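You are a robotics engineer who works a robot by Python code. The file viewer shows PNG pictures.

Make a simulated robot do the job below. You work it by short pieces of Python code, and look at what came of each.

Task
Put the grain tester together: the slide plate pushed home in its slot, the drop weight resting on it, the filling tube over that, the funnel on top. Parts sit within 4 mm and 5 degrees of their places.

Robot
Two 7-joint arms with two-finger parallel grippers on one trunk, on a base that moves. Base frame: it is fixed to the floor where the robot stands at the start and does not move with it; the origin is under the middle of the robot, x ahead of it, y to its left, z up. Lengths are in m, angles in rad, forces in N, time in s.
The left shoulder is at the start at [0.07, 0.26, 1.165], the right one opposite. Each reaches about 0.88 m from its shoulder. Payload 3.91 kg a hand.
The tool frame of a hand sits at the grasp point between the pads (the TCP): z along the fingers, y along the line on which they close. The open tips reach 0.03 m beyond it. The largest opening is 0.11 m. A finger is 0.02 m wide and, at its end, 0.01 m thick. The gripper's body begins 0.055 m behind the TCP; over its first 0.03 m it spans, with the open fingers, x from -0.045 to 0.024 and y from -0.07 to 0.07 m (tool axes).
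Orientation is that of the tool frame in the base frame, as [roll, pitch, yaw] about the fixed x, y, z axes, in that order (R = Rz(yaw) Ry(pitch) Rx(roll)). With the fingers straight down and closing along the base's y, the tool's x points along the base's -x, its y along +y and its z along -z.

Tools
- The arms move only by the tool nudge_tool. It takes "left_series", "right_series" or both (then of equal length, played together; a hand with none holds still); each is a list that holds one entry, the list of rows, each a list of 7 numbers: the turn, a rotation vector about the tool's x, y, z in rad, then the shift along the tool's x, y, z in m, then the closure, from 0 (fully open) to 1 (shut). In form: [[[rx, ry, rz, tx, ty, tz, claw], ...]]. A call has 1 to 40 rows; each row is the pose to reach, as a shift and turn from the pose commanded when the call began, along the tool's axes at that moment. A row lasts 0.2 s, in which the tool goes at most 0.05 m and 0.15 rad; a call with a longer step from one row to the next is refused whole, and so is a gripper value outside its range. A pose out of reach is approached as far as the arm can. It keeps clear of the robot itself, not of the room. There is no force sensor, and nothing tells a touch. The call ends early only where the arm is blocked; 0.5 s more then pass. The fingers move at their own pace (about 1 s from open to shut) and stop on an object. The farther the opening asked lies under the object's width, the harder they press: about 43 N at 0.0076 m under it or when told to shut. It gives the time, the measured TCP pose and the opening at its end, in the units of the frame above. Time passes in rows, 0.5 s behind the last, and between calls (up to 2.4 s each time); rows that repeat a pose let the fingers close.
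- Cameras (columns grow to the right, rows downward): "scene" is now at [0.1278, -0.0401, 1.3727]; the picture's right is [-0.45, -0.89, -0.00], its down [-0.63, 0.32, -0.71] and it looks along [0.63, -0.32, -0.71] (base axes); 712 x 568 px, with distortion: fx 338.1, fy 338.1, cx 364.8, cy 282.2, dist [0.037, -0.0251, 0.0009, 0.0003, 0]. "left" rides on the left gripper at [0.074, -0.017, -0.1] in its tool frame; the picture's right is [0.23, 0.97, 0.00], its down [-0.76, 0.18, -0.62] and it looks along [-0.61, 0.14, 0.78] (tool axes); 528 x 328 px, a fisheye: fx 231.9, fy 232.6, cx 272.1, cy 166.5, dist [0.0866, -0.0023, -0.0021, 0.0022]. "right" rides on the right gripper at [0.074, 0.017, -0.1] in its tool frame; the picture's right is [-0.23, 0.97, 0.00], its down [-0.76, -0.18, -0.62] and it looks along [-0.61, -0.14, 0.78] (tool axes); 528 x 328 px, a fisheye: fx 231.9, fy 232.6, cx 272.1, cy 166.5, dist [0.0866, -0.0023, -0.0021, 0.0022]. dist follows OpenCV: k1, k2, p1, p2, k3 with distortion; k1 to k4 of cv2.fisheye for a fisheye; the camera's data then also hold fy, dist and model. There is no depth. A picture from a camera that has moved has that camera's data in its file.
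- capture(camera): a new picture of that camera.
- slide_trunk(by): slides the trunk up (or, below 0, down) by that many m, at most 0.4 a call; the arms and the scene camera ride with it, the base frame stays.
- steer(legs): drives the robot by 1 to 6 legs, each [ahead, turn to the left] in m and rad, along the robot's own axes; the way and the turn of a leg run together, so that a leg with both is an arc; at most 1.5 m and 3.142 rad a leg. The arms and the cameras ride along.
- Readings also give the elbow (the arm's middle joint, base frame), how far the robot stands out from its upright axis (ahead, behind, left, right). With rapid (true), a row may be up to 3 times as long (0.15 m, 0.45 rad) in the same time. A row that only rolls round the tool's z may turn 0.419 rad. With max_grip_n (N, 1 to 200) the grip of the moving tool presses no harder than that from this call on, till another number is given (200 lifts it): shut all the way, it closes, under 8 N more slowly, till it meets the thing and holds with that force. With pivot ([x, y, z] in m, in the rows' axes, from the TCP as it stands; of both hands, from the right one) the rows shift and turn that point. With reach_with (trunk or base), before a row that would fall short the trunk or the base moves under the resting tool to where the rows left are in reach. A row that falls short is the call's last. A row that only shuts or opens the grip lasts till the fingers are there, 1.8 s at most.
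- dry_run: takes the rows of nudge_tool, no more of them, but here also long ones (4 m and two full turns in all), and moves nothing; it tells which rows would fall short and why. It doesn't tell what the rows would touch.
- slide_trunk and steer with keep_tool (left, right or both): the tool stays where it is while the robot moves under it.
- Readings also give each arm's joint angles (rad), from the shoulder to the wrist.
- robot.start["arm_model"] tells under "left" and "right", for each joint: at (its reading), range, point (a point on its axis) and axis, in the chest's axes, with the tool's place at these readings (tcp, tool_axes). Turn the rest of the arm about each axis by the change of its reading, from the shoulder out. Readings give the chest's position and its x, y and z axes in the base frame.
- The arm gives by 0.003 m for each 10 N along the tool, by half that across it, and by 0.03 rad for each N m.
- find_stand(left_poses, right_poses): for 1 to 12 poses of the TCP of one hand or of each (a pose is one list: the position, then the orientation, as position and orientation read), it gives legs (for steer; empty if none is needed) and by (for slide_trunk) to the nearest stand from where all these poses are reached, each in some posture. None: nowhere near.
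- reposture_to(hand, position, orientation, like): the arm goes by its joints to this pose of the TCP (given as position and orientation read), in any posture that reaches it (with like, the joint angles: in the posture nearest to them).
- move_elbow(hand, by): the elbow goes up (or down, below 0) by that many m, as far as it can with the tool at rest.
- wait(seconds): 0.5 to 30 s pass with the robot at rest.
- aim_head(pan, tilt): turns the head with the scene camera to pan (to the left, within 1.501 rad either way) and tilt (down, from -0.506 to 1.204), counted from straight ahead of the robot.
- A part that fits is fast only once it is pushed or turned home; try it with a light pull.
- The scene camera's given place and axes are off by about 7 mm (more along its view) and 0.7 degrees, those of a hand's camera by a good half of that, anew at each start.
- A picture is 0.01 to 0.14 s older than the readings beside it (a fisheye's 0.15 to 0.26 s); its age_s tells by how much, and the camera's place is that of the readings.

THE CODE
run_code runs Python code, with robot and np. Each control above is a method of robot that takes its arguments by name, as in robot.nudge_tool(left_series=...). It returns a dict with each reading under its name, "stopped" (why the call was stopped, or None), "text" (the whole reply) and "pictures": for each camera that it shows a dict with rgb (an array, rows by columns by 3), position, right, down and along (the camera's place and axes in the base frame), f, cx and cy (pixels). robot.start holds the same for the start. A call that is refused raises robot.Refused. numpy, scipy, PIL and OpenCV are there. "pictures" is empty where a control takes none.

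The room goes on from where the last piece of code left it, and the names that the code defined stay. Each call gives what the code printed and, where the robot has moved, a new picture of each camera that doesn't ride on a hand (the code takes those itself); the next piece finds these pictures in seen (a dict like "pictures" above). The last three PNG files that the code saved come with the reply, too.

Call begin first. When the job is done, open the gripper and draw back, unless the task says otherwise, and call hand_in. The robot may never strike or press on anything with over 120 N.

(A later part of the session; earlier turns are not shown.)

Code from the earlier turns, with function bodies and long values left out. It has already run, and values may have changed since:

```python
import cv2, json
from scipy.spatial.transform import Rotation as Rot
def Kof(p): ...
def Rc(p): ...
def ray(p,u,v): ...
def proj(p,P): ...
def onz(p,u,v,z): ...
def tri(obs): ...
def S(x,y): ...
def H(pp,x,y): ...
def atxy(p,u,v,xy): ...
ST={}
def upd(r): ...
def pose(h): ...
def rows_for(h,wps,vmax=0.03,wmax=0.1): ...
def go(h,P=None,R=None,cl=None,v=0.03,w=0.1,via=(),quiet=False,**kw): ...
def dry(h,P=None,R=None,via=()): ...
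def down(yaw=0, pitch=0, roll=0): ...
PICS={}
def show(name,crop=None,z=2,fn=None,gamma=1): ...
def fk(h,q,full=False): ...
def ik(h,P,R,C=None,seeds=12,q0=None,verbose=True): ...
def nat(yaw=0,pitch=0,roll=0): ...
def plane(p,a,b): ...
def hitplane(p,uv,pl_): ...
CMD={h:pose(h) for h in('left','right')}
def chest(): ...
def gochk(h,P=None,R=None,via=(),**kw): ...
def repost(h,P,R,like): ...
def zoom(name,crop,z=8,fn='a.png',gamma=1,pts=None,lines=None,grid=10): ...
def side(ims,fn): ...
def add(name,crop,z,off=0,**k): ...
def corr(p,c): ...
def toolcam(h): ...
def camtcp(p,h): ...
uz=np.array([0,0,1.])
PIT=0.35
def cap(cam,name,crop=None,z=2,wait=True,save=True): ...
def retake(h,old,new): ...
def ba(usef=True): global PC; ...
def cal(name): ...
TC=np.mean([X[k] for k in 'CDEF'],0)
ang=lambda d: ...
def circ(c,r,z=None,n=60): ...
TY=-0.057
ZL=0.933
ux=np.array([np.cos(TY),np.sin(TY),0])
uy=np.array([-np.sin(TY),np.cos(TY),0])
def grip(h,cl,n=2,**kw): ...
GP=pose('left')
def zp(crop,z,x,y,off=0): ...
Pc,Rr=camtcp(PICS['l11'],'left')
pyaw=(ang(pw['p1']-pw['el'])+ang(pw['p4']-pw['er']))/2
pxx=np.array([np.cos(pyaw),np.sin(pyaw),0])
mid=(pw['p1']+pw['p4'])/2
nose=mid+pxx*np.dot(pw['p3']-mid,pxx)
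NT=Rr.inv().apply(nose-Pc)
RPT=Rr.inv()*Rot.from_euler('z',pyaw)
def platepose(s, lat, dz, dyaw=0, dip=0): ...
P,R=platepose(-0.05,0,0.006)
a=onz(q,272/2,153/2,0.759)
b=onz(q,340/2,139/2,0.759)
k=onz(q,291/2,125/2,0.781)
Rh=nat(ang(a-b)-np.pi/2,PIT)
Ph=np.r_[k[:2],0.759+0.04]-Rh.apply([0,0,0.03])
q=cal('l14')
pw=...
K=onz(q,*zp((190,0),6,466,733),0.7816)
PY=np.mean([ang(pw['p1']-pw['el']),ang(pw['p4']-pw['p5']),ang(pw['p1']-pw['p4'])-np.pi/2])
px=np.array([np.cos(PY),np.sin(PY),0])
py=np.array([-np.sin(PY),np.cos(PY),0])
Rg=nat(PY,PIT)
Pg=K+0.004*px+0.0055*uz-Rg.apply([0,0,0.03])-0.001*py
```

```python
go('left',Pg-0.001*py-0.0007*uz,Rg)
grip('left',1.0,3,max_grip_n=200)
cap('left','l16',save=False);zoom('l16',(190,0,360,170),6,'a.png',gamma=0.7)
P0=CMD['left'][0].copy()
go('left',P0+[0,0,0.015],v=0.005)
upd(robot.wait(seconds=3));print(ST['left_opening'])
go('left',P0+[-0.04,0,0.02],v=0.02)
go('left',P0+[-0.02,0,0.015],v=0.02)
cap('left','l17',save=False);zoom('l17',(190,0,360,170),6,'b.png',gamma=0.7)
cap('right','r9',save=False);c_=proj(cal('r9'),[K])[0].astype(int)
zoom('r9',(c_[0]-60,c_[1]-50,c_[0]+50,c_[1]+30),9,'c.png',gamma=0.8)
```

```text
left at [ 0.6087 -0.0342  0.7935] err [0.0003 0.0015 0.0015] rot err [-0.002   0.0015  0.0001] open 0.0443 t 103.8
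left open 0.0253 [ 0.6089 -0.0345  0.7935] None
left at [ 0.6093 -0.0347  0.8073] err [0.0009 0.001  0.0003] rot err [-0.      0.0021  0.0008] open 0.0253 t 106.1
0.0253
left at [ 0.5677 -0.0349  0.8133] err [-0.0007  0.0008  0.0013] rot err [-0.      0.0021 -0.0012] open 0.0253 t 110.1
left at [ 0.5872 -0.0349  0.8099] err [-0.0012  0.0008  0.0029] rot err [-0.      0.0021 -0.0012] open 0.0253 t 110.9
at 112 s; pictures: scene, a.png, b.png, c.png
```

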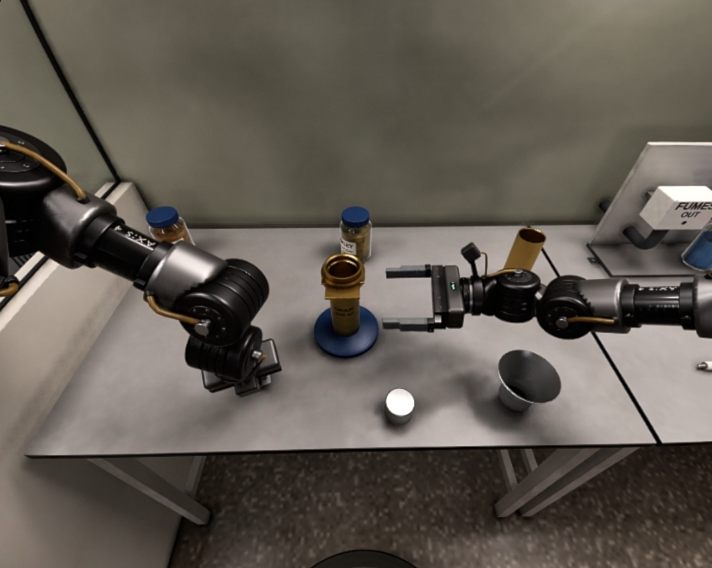

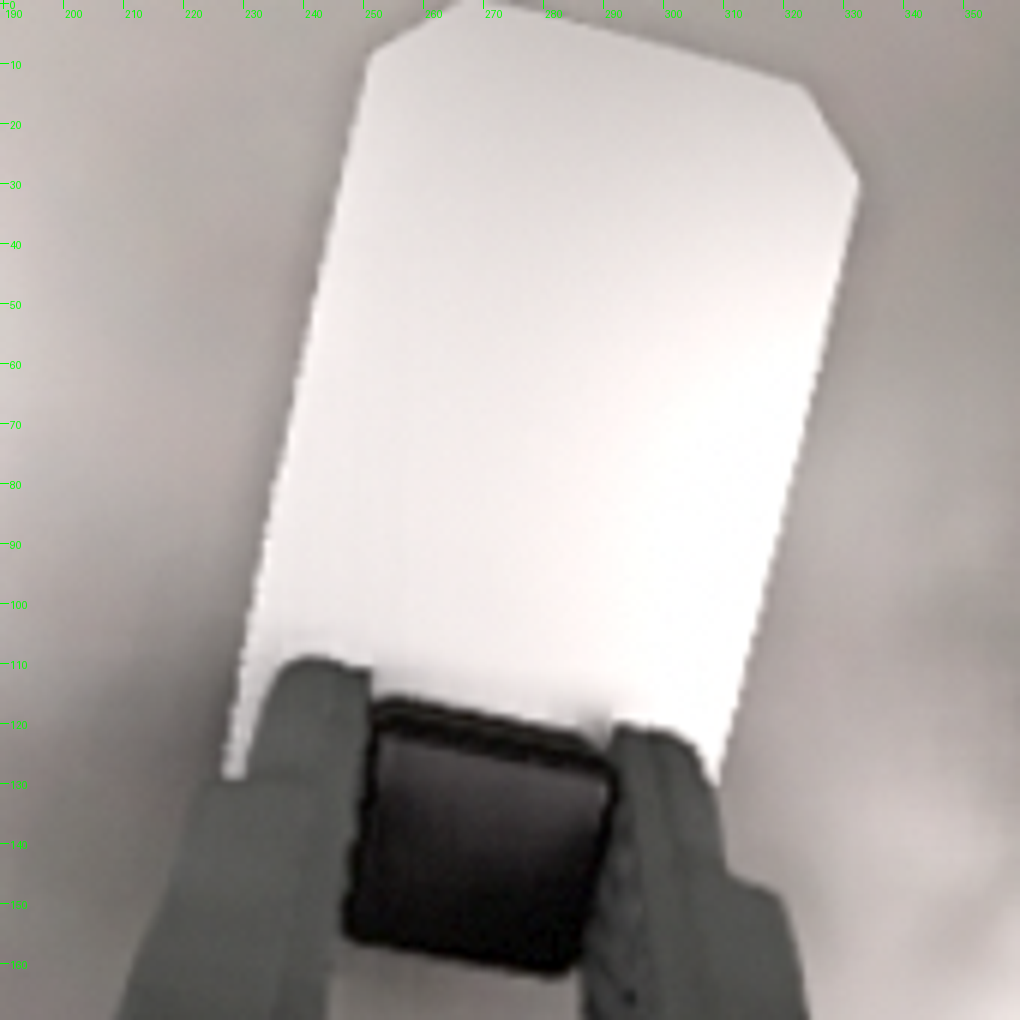

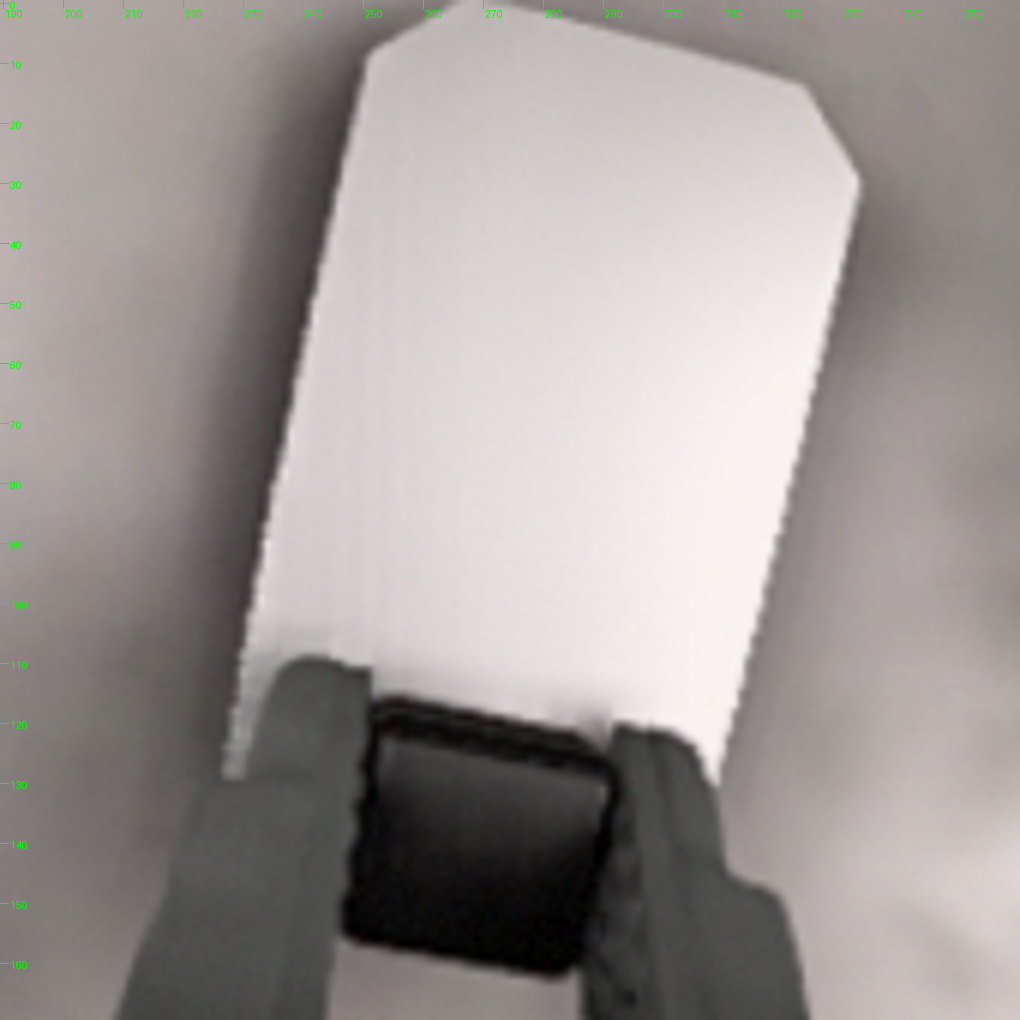

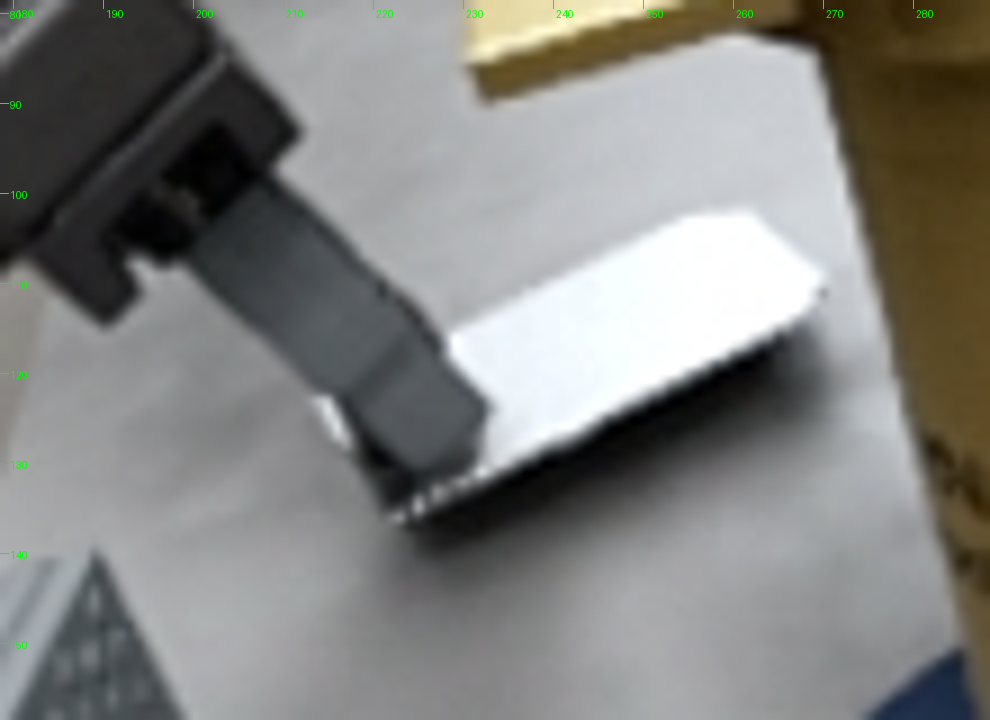

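```python
q=cal('l16');Pc,Rr=camtcp(PICS['l16'],'left');print(Pc)
pw={k:onz(q,*zp((190,0),6,*v),0.759) for k,v in dict(p1=(370,53),p3=(805,87),p4=(861,181),el=(222,775),er=(719,775)).items()}
print('width',np.linalg.norm(pw['p1']-pw['p4']),np.dot(pw['el']-pw['er'],py),'yaw',ang(pw['p1']-pw['el']),ang(pw['p4']-pw['er']),ang(pw['p1']-pw['p4'])-np.pi/2)
pyaw=(ang(pw['p1']-pw['el'])+ang(pw['p4']-pw['er']))/2
pxx=np.array([np.cos(pyaw),np.sin(pyaw),0]);mid=(pw['p1']+pw['p4'])/2;nose=mid+pxx*np.dot(pw['p3']-mid,pxx)
NT=Rr.inv().apply(nose-Pc);RPT=Rr.inv()*Rot.from_euler('z',pyaw);print(NT,RPT.as_euler('xyz'))
def held(h,lo):
    assert ST[h+'_opening']>lo,'lost'
P,R=platepose(-0.07,0,0.012)
for Pi,Ri in[([0.58,-0.04,0.85],None),([0.57,-0.05,0.91],None),([0.56,-0.07,0.98],nat(0.15,PIT)),(P,R)]:
    gochk('left',Pi,Ri,v=0.012);held('left',0.02)
P,R=platepose(-0.05,0,0.006)
gochk('left',P,R,v=0.005)
cap('left','l18');cap('right','r10')
```

```text
[ 0.6085 -0.0335  0.7931]
width 0.055410873175693064 0.05595379396514531 yaw 0.28410384393387594 0.2915384388184735 0.2891661404039083
[0.076  0.0001 0.0638] [-3.1411 -0.3478 -0.001 ]
left at [ 0.5786 -0.038   0.8512] err [-0.0014  0.002   0.0012] rot err [-0.      0.0021  0.0008] open 0.0253 t 113.2
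   q [1.775, 0.323, -2.154, 2.258, -1.267, -0.433, 0.703] elbow [0.5781, 0.1173, 1.2247]
left at [ 0.57   -0.0493  0.9105] err [0.     0.0007 0.0005] rot err [-0.      0.0021 -0.0012] open 0.0253 t 115.0
   q [1.965, 0.269, -2.157, 2.346, -1.216, -0.284, 0.792] elbow [0.5664, 0.0967, 1.2967]
left at [ 0.5583 -0.0689  0.9807] err [-0.0017  0.0011  0.0007] rot err [0.0001 0.003  0.0012] open 0.0253 t 116.8
   q [2.128, 0.286, -2.032, 2.414, -1.218, -0.105, 0.71] elbow [0.536, 0.1038, 1.3548]
left at [ 0.5402 -0.1981  0.9816] err [-0.0016  0.0014  0.0005] rot err [0.0009 0.0037 0.0001] open 0.0253 t 119.5
   q [2.107, -0.016, -1.916, 2.22, -1.185, -0.045, 0.646] elbow [0.5347, -0.0111, 1.3545]
left at [ 0.5621 -0.1991  0.976 ] err [0.0004 0.0015 0.0009] rot err [-0.0011  0.0039 -0.0006] open 0.0253 t 120.7
   q [2.077, 0.003, -1.943, 2.15, -1.178, -0.056, 0.56] elbow [0.541, -0.0035, 1.3431]
at 122 s; pictures: scene, l18.png, r10.png
```

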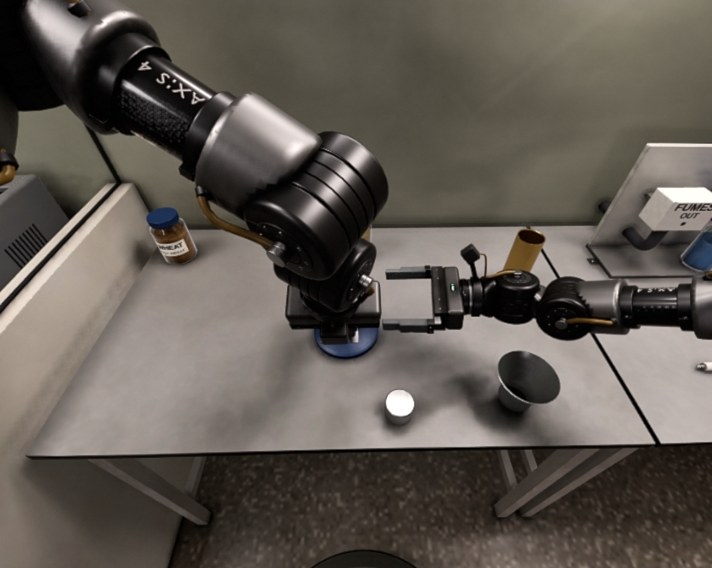

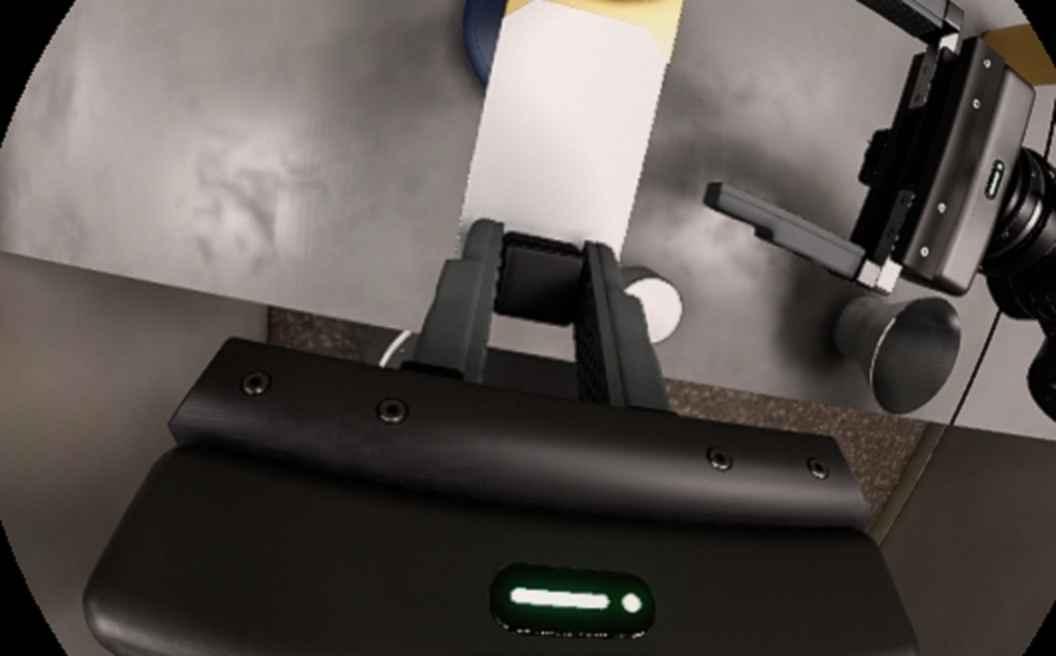

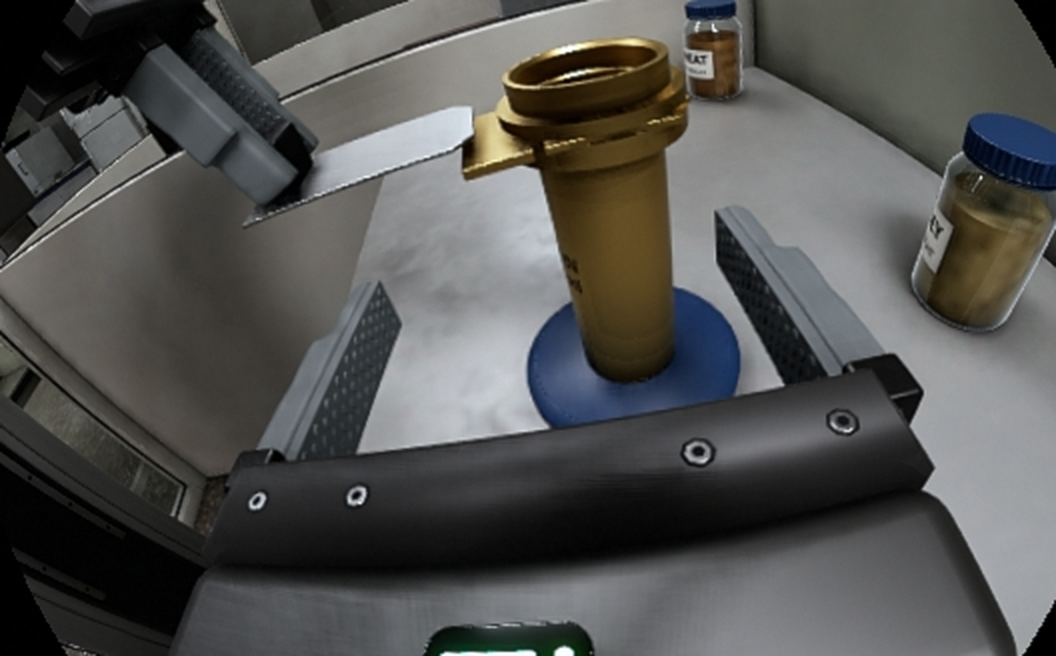

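```python
HW=0.0278
def plate_outline(P,R,dz=0):
    n=P+R.apply(NT);Rp=R*RPT
    pts=np.array([[-0.102,HW,0],[-0.009,HW,0],[0,HW-0.009,0],[0,-HW+0.009,0],[-0.009,-HW,0],[-0.102,-HW,0],[-0.102,HW,0]])+[0,0,dz]
    return n+Rp.apply(pts)
def dens(L,n=8):
    return np.vstack([np.linspace(a,b,n) for a,b in zip(L[:-1],L[1:])])
def ledge():
    c=np.r_[TC[:2],ZL]
    return np.array([c+a*ux+b*uy for a,b in[(-0.025,.03),(-0.0573,.03),(-0.0573,-.03),(-0.025,-.03)]])
def ov(nl,nr):
    P,R=camtcp(PICS[nl],'left');po=plate_outline(P,R)
    print('nose s,lat,z',[(np.dot(P+R.apply(NT)-TC,u)*1000).round(1) for u in(ux,uy)],((P+R.apply(NT))[2]-ZL)*1000,'plate rpy',(Rot.from_euler('z',-TY)*R*RPT).as_euler('xyz'))
    q=cal(nl);zoom(nl,(225,0,365,110),8,'a.png',gamma=1.0,pts=proj(q,np.vstack([po,ledge()])))
    q=cal(nr);zoom(nr,(115,30,290,120),7,'b.png',gamma=.8,pts=proj(q,np.vstack([po,ledge()])))
ov('l18','r10')
```

```text
nose s,lat,z [np.float64(-52.0), np.float64(0.9)] 7.633992462690031 plate rpy [0.0001 0.0046 0.0007]
at 122 s; pictures: a.png, b.png
```

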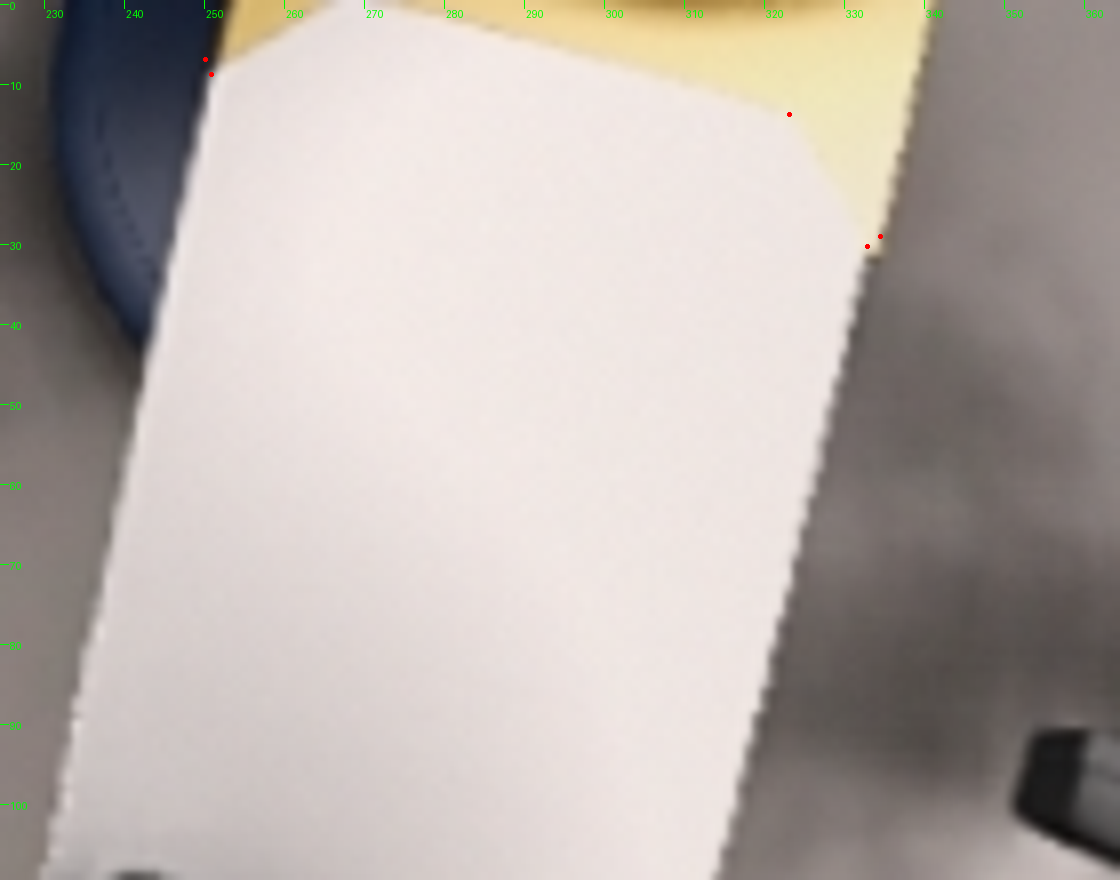

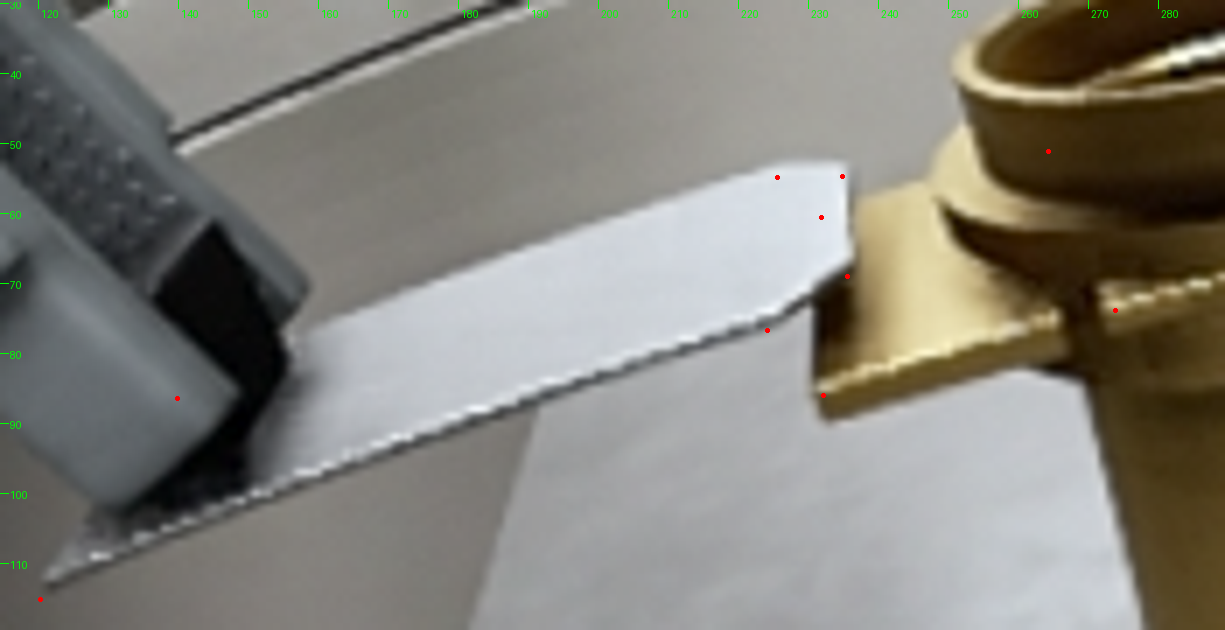

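```python
P,R=platepose(-0.044,-0.0014,0.001)
gochk('left',P,R,v=0.002)
cap('left','l19',save=False);cap('right','r11',save=False);ov('l19','r11')
zoom('r11',(205,45,285,100),14,'c.png',gamma=.8)
```

```text
left at [ 0.5675 -0.201   0.97  ] err [-0.0001  0.0014 -0.0001] rot err [-0.0011  0.0039  0.0004] open 0.0253 t 123.0
   q [2.063, 0.005, -1.951, 2.124, -1.176, -0.063, 0.534] elbow [0.5449, -0.002, 1.338]
nose s,lat,z [np.float64(-44.1), np.float64(1.4)] 3.239222100408834 plate rpy [ 0.0005  0.0027 -0.0001]
at 124 s; pictures: scene, a.png, b.png, c.png
```

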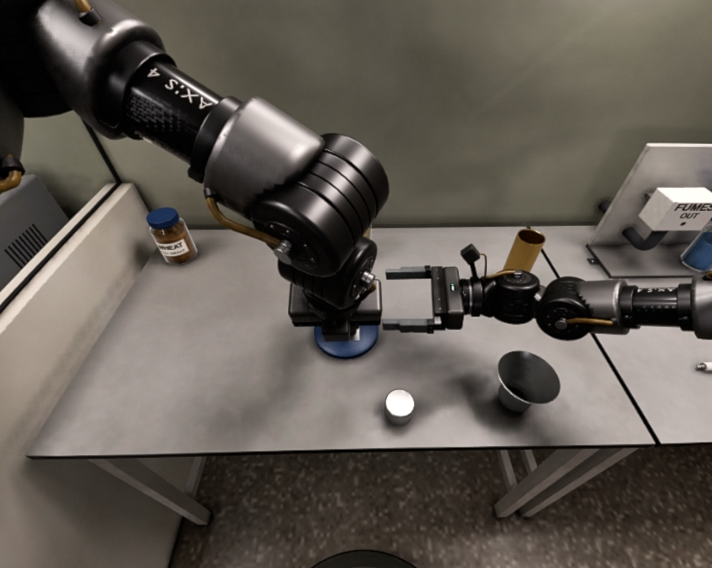

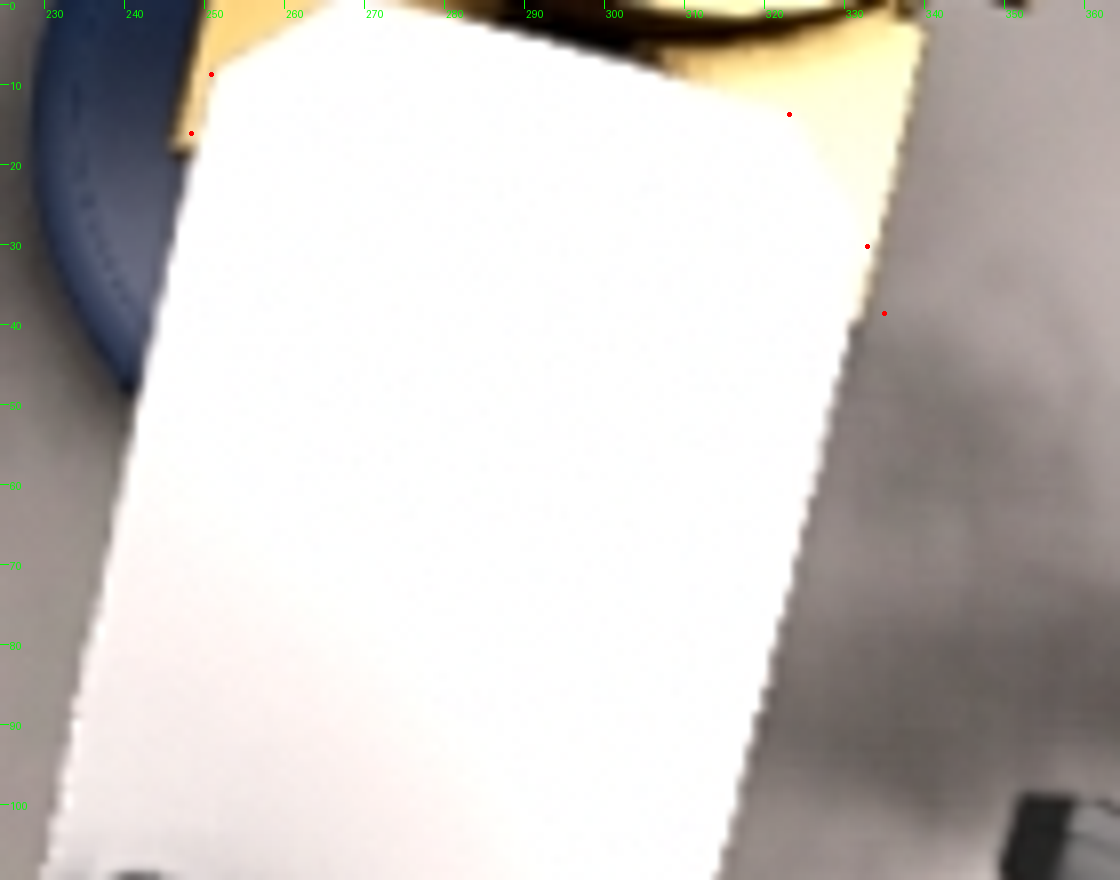

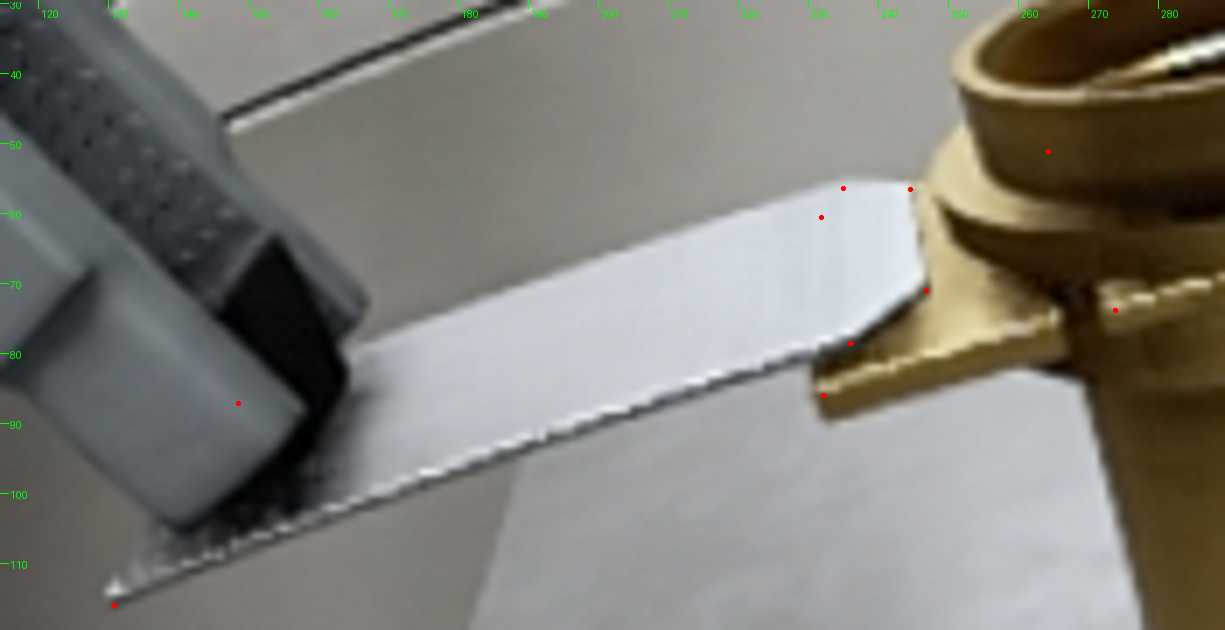

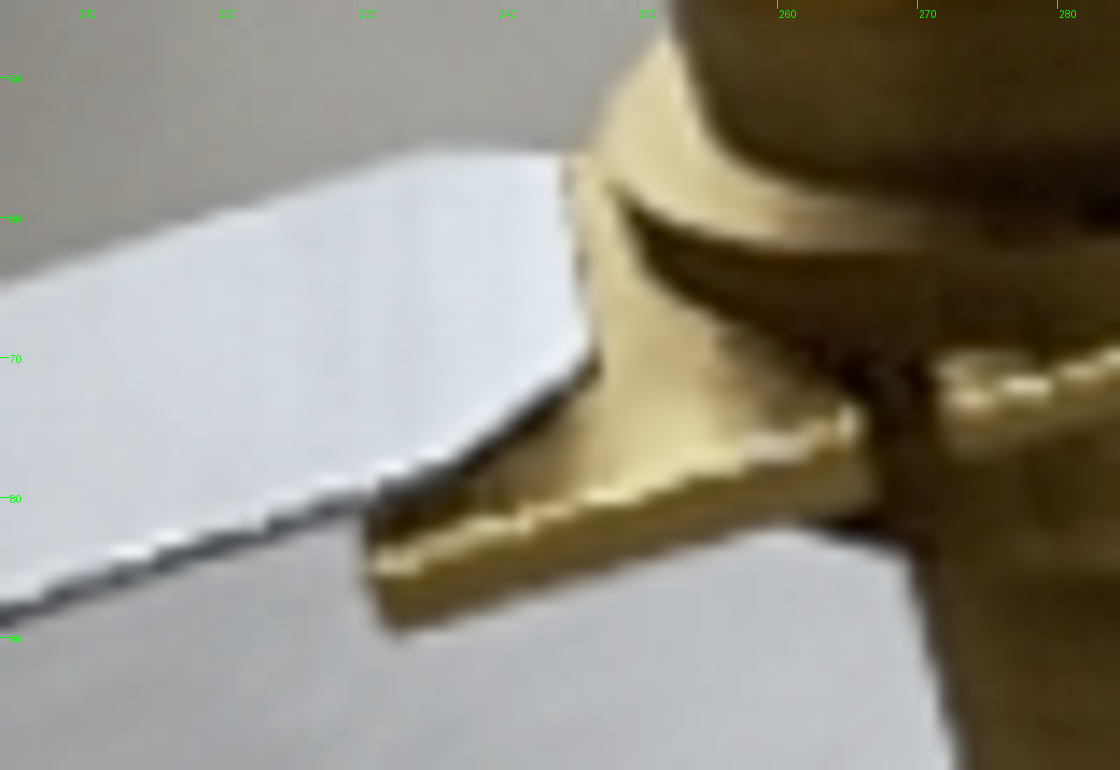

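```python
P,R=platepose(-0.041,-0.0014,-0.0009)
gochk('left',P,R,v=0.001)
def look(i):
    cap('left','l%d'%i,save=False);cap('right','r%d'%i,save=False,wait=False)
    P,R=camtcp(PICS['l%d'%i],'left')
    print('nose s,lat,z',[(np.dot(P+R.apply(NT)-TC,u)*1000).round(1) for u in(ux,uy)],((P+R.apply(NT))[2]-ZL)*1000,'plate rpy',(Rot.from_euler('z',-TY)*R*RPT).as_euler('xyz'))
    zoom('l%d'%i,(205,0,375,170),6,'a.png',gamma=1.0)
    zoom('r%d'%i,(205,45,285,100),14,'c.png',gamma=.8)
    print('tester shift px',tshift('r%d'%i))
def tshift(n,ref='r10'):
    a=cv2.cvtColor(PICS[ref]['rgb'],cv2.COLOR_RGB2GRAY);b=cv2.cvtColor(PICS[n]['rgb'],cv2.COLOR_RGB2GRAY)
    p0=np.array([[325,25],[340,60],[365,175],[268,180],[355,30]],np.float32).reshape(-1,1,2)
    p1,st,er=cv2.calcOpticalFlowPyrLK(a,b,p0,None,winSize=(21,21),maxLevel=2)
    return (p1-p0).reshape(-1,2).astype(float).round(1).tolist()
look(20)
```

```text
left at [ 0.5721 -0.202   0.9683] err [0.0015 0.0005 0.0001] rot err [-0.0011  0.0039  0.0004] open 0.0253 t 124.9
   q [2.058, 0.005, -1.957, 2.114, -1.175, -0.066, 0.522] elbow [0.5481, -0.0004, 1.3374]
nose s,lat,z [np.float64(-41.1), np.float64(-0.0)] 1.356183785426901 plate rpy [0.0005 0.0023 0.001 ]
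tester shift px [[-0.1, -0.0], [-0.1, -0.0], [-0.1, -0.0], [0.0, -0.0], [0.0, 0.0]]
at 125 s; pictures: scene, a.png, c.png
```

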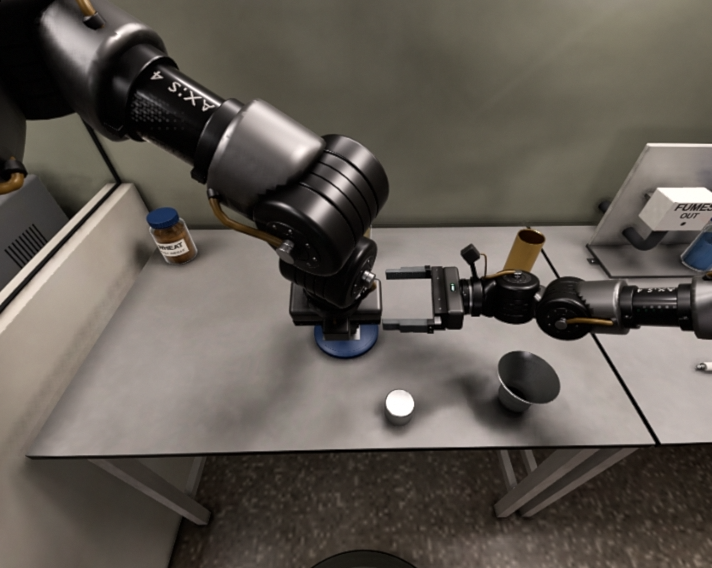

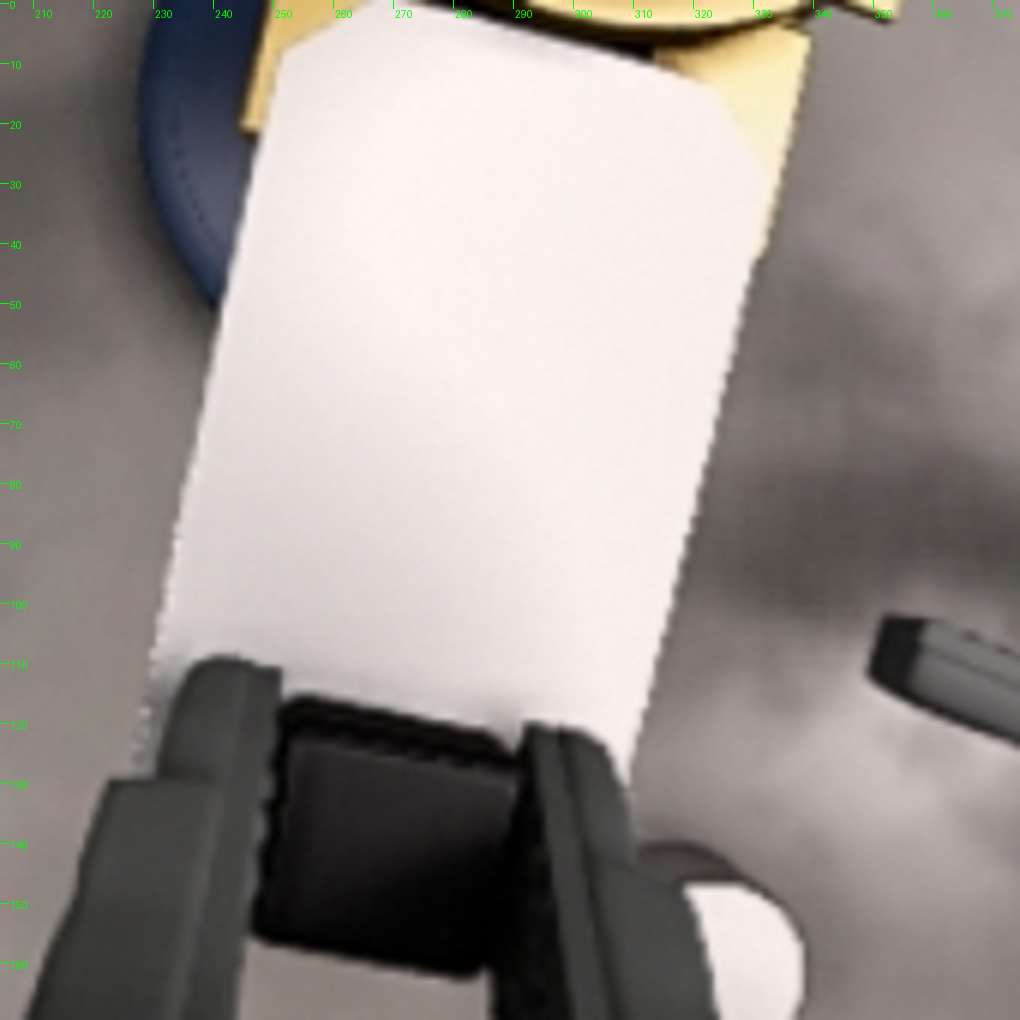

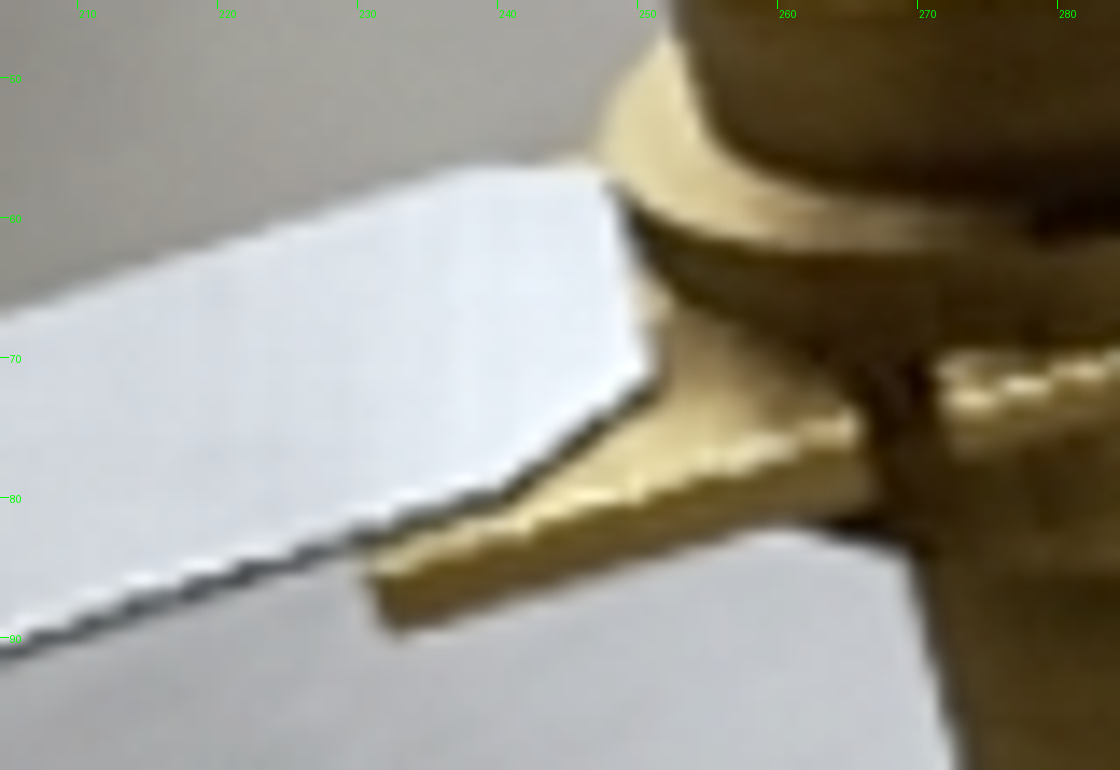

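```python
P,R=platepose(-0.032,-0.0013,-0.0011)
gochk('left',P,R,v=0.0015)
look(21)
```

```text
left at [ 0.5804 -0.2017  0.969 ] err [0.0008 0.0012 0.001 ] rot err [-0.0005 -0.0012 -0.0023] open 0.0253 t 127.2
   q [2.053, 0.012, -1.963, 2.094, -1.175, -0.072, 0.496] elbow [0.548, -0.0005, 1.3375]
nose s,lat,z [np.float64(-34.0), np.float64(0.1)] 0.7172811301831006 plate rpy [-0.0003 -0.0002 -0.0018]
tester shift px [[0.5, 0.2], [0.5, 0.3], [0.1, -0.2], [0.1, 0.4], [0.1, 0.2]]
at 128 s; pictures: scene, a.png, c.png
```

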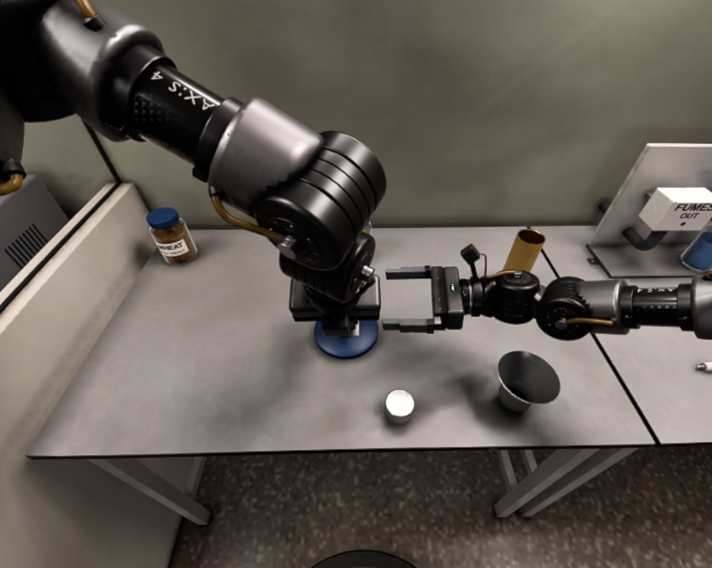

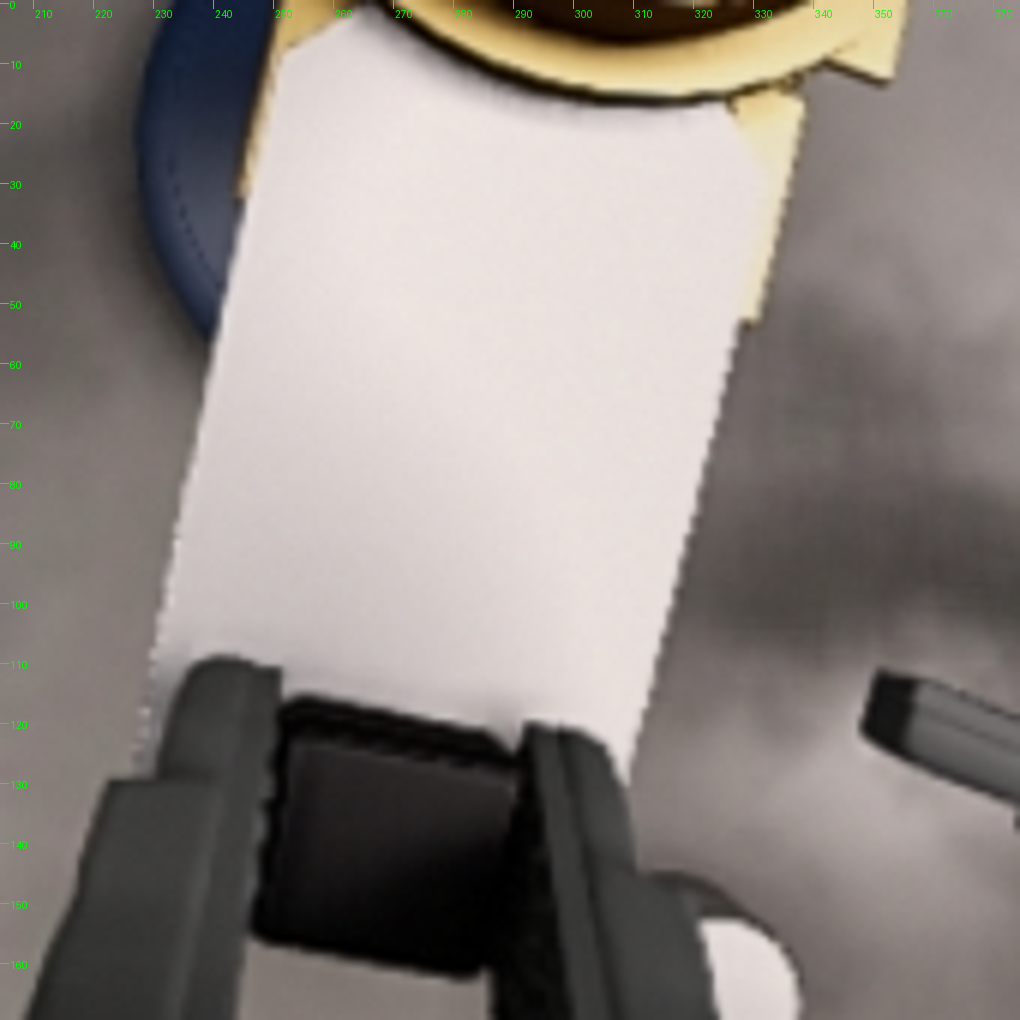

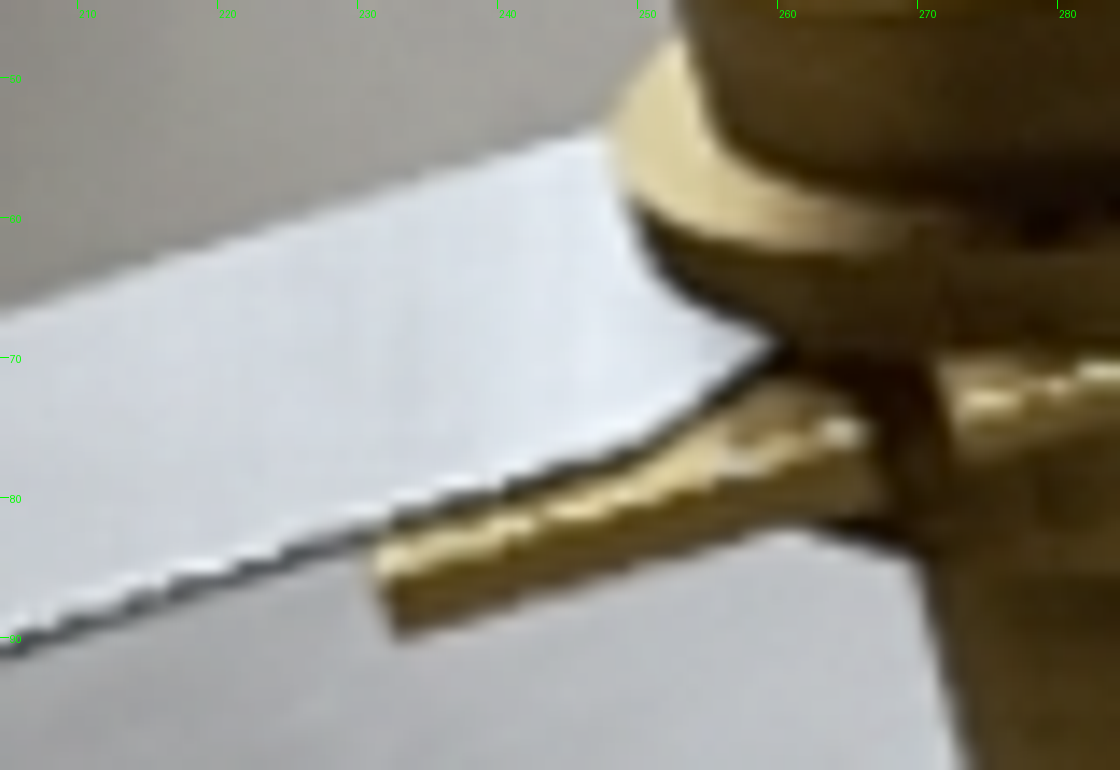

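```python
for i,s in enumerate([-0.024,-0.016,-0.006]):
    P,R=platepose(s,-0.0019,-0.0005)
    go('left',P,R,v=0.002)
    look(22+i)
    sh=np.array(tshift('r%d'%(22+i)))
    if np.abs(sh[:2]).max()>1.5: break
```

```text
left at [ 0.5875 -0.2025  0.9693] err [-0.0001  0.0015  0.0007] rot err [-0.0001  0.0048 -0.0033] open 0.0254 t 129.0
nose s,lat,z [np.float64(-25.3), np.float64(0.8)] 2.097755922517708 plate rpy [-0.0019  0.0041 -0.0011]
tester shift px [[-0.1, 0.1], [0.0, 0.0], [-0.0, -0.1], [0.0, -0.0], [0.0, 0.0]]
left at [ 0.5941 -0.2028  0.969 ] err [-0.0015  0.0017  0.0004] rot err [-0.0012  0.0019 -0.0026] open 0.0254 t 130.6
nose s,lat,z [np.float64(-17.5), np.float64(0.5)] 0.2225848181921508 plate rpy [0.0007 0.0011 0.0002]
tester shift px [[0.1, -0.0], [0.3, 0.1], [0.1, -0.4], [-0.1, 0.2], [-0.0, 0.0]]
left at [ 0.6038 -0.2031  0.9688] err [-0.0018  0.0019  0.0002] rot err [ 0.0006  0.0018 -0.002 ] open 0.0254 t 132.3
nose s,lat,z [np.float64(-8.5), np.float64(-0.5)] 1.2689654163653419 plate rpy [-0.002   0.0011 -0.0003]
tester shift px [[0.2, -0.1], [0.4, 0.1], [0.1, -0.6], [-0.1, 0.3], [-0.0, 0.1]]
at 133 s; pictures: scene, a.png, c.png
```

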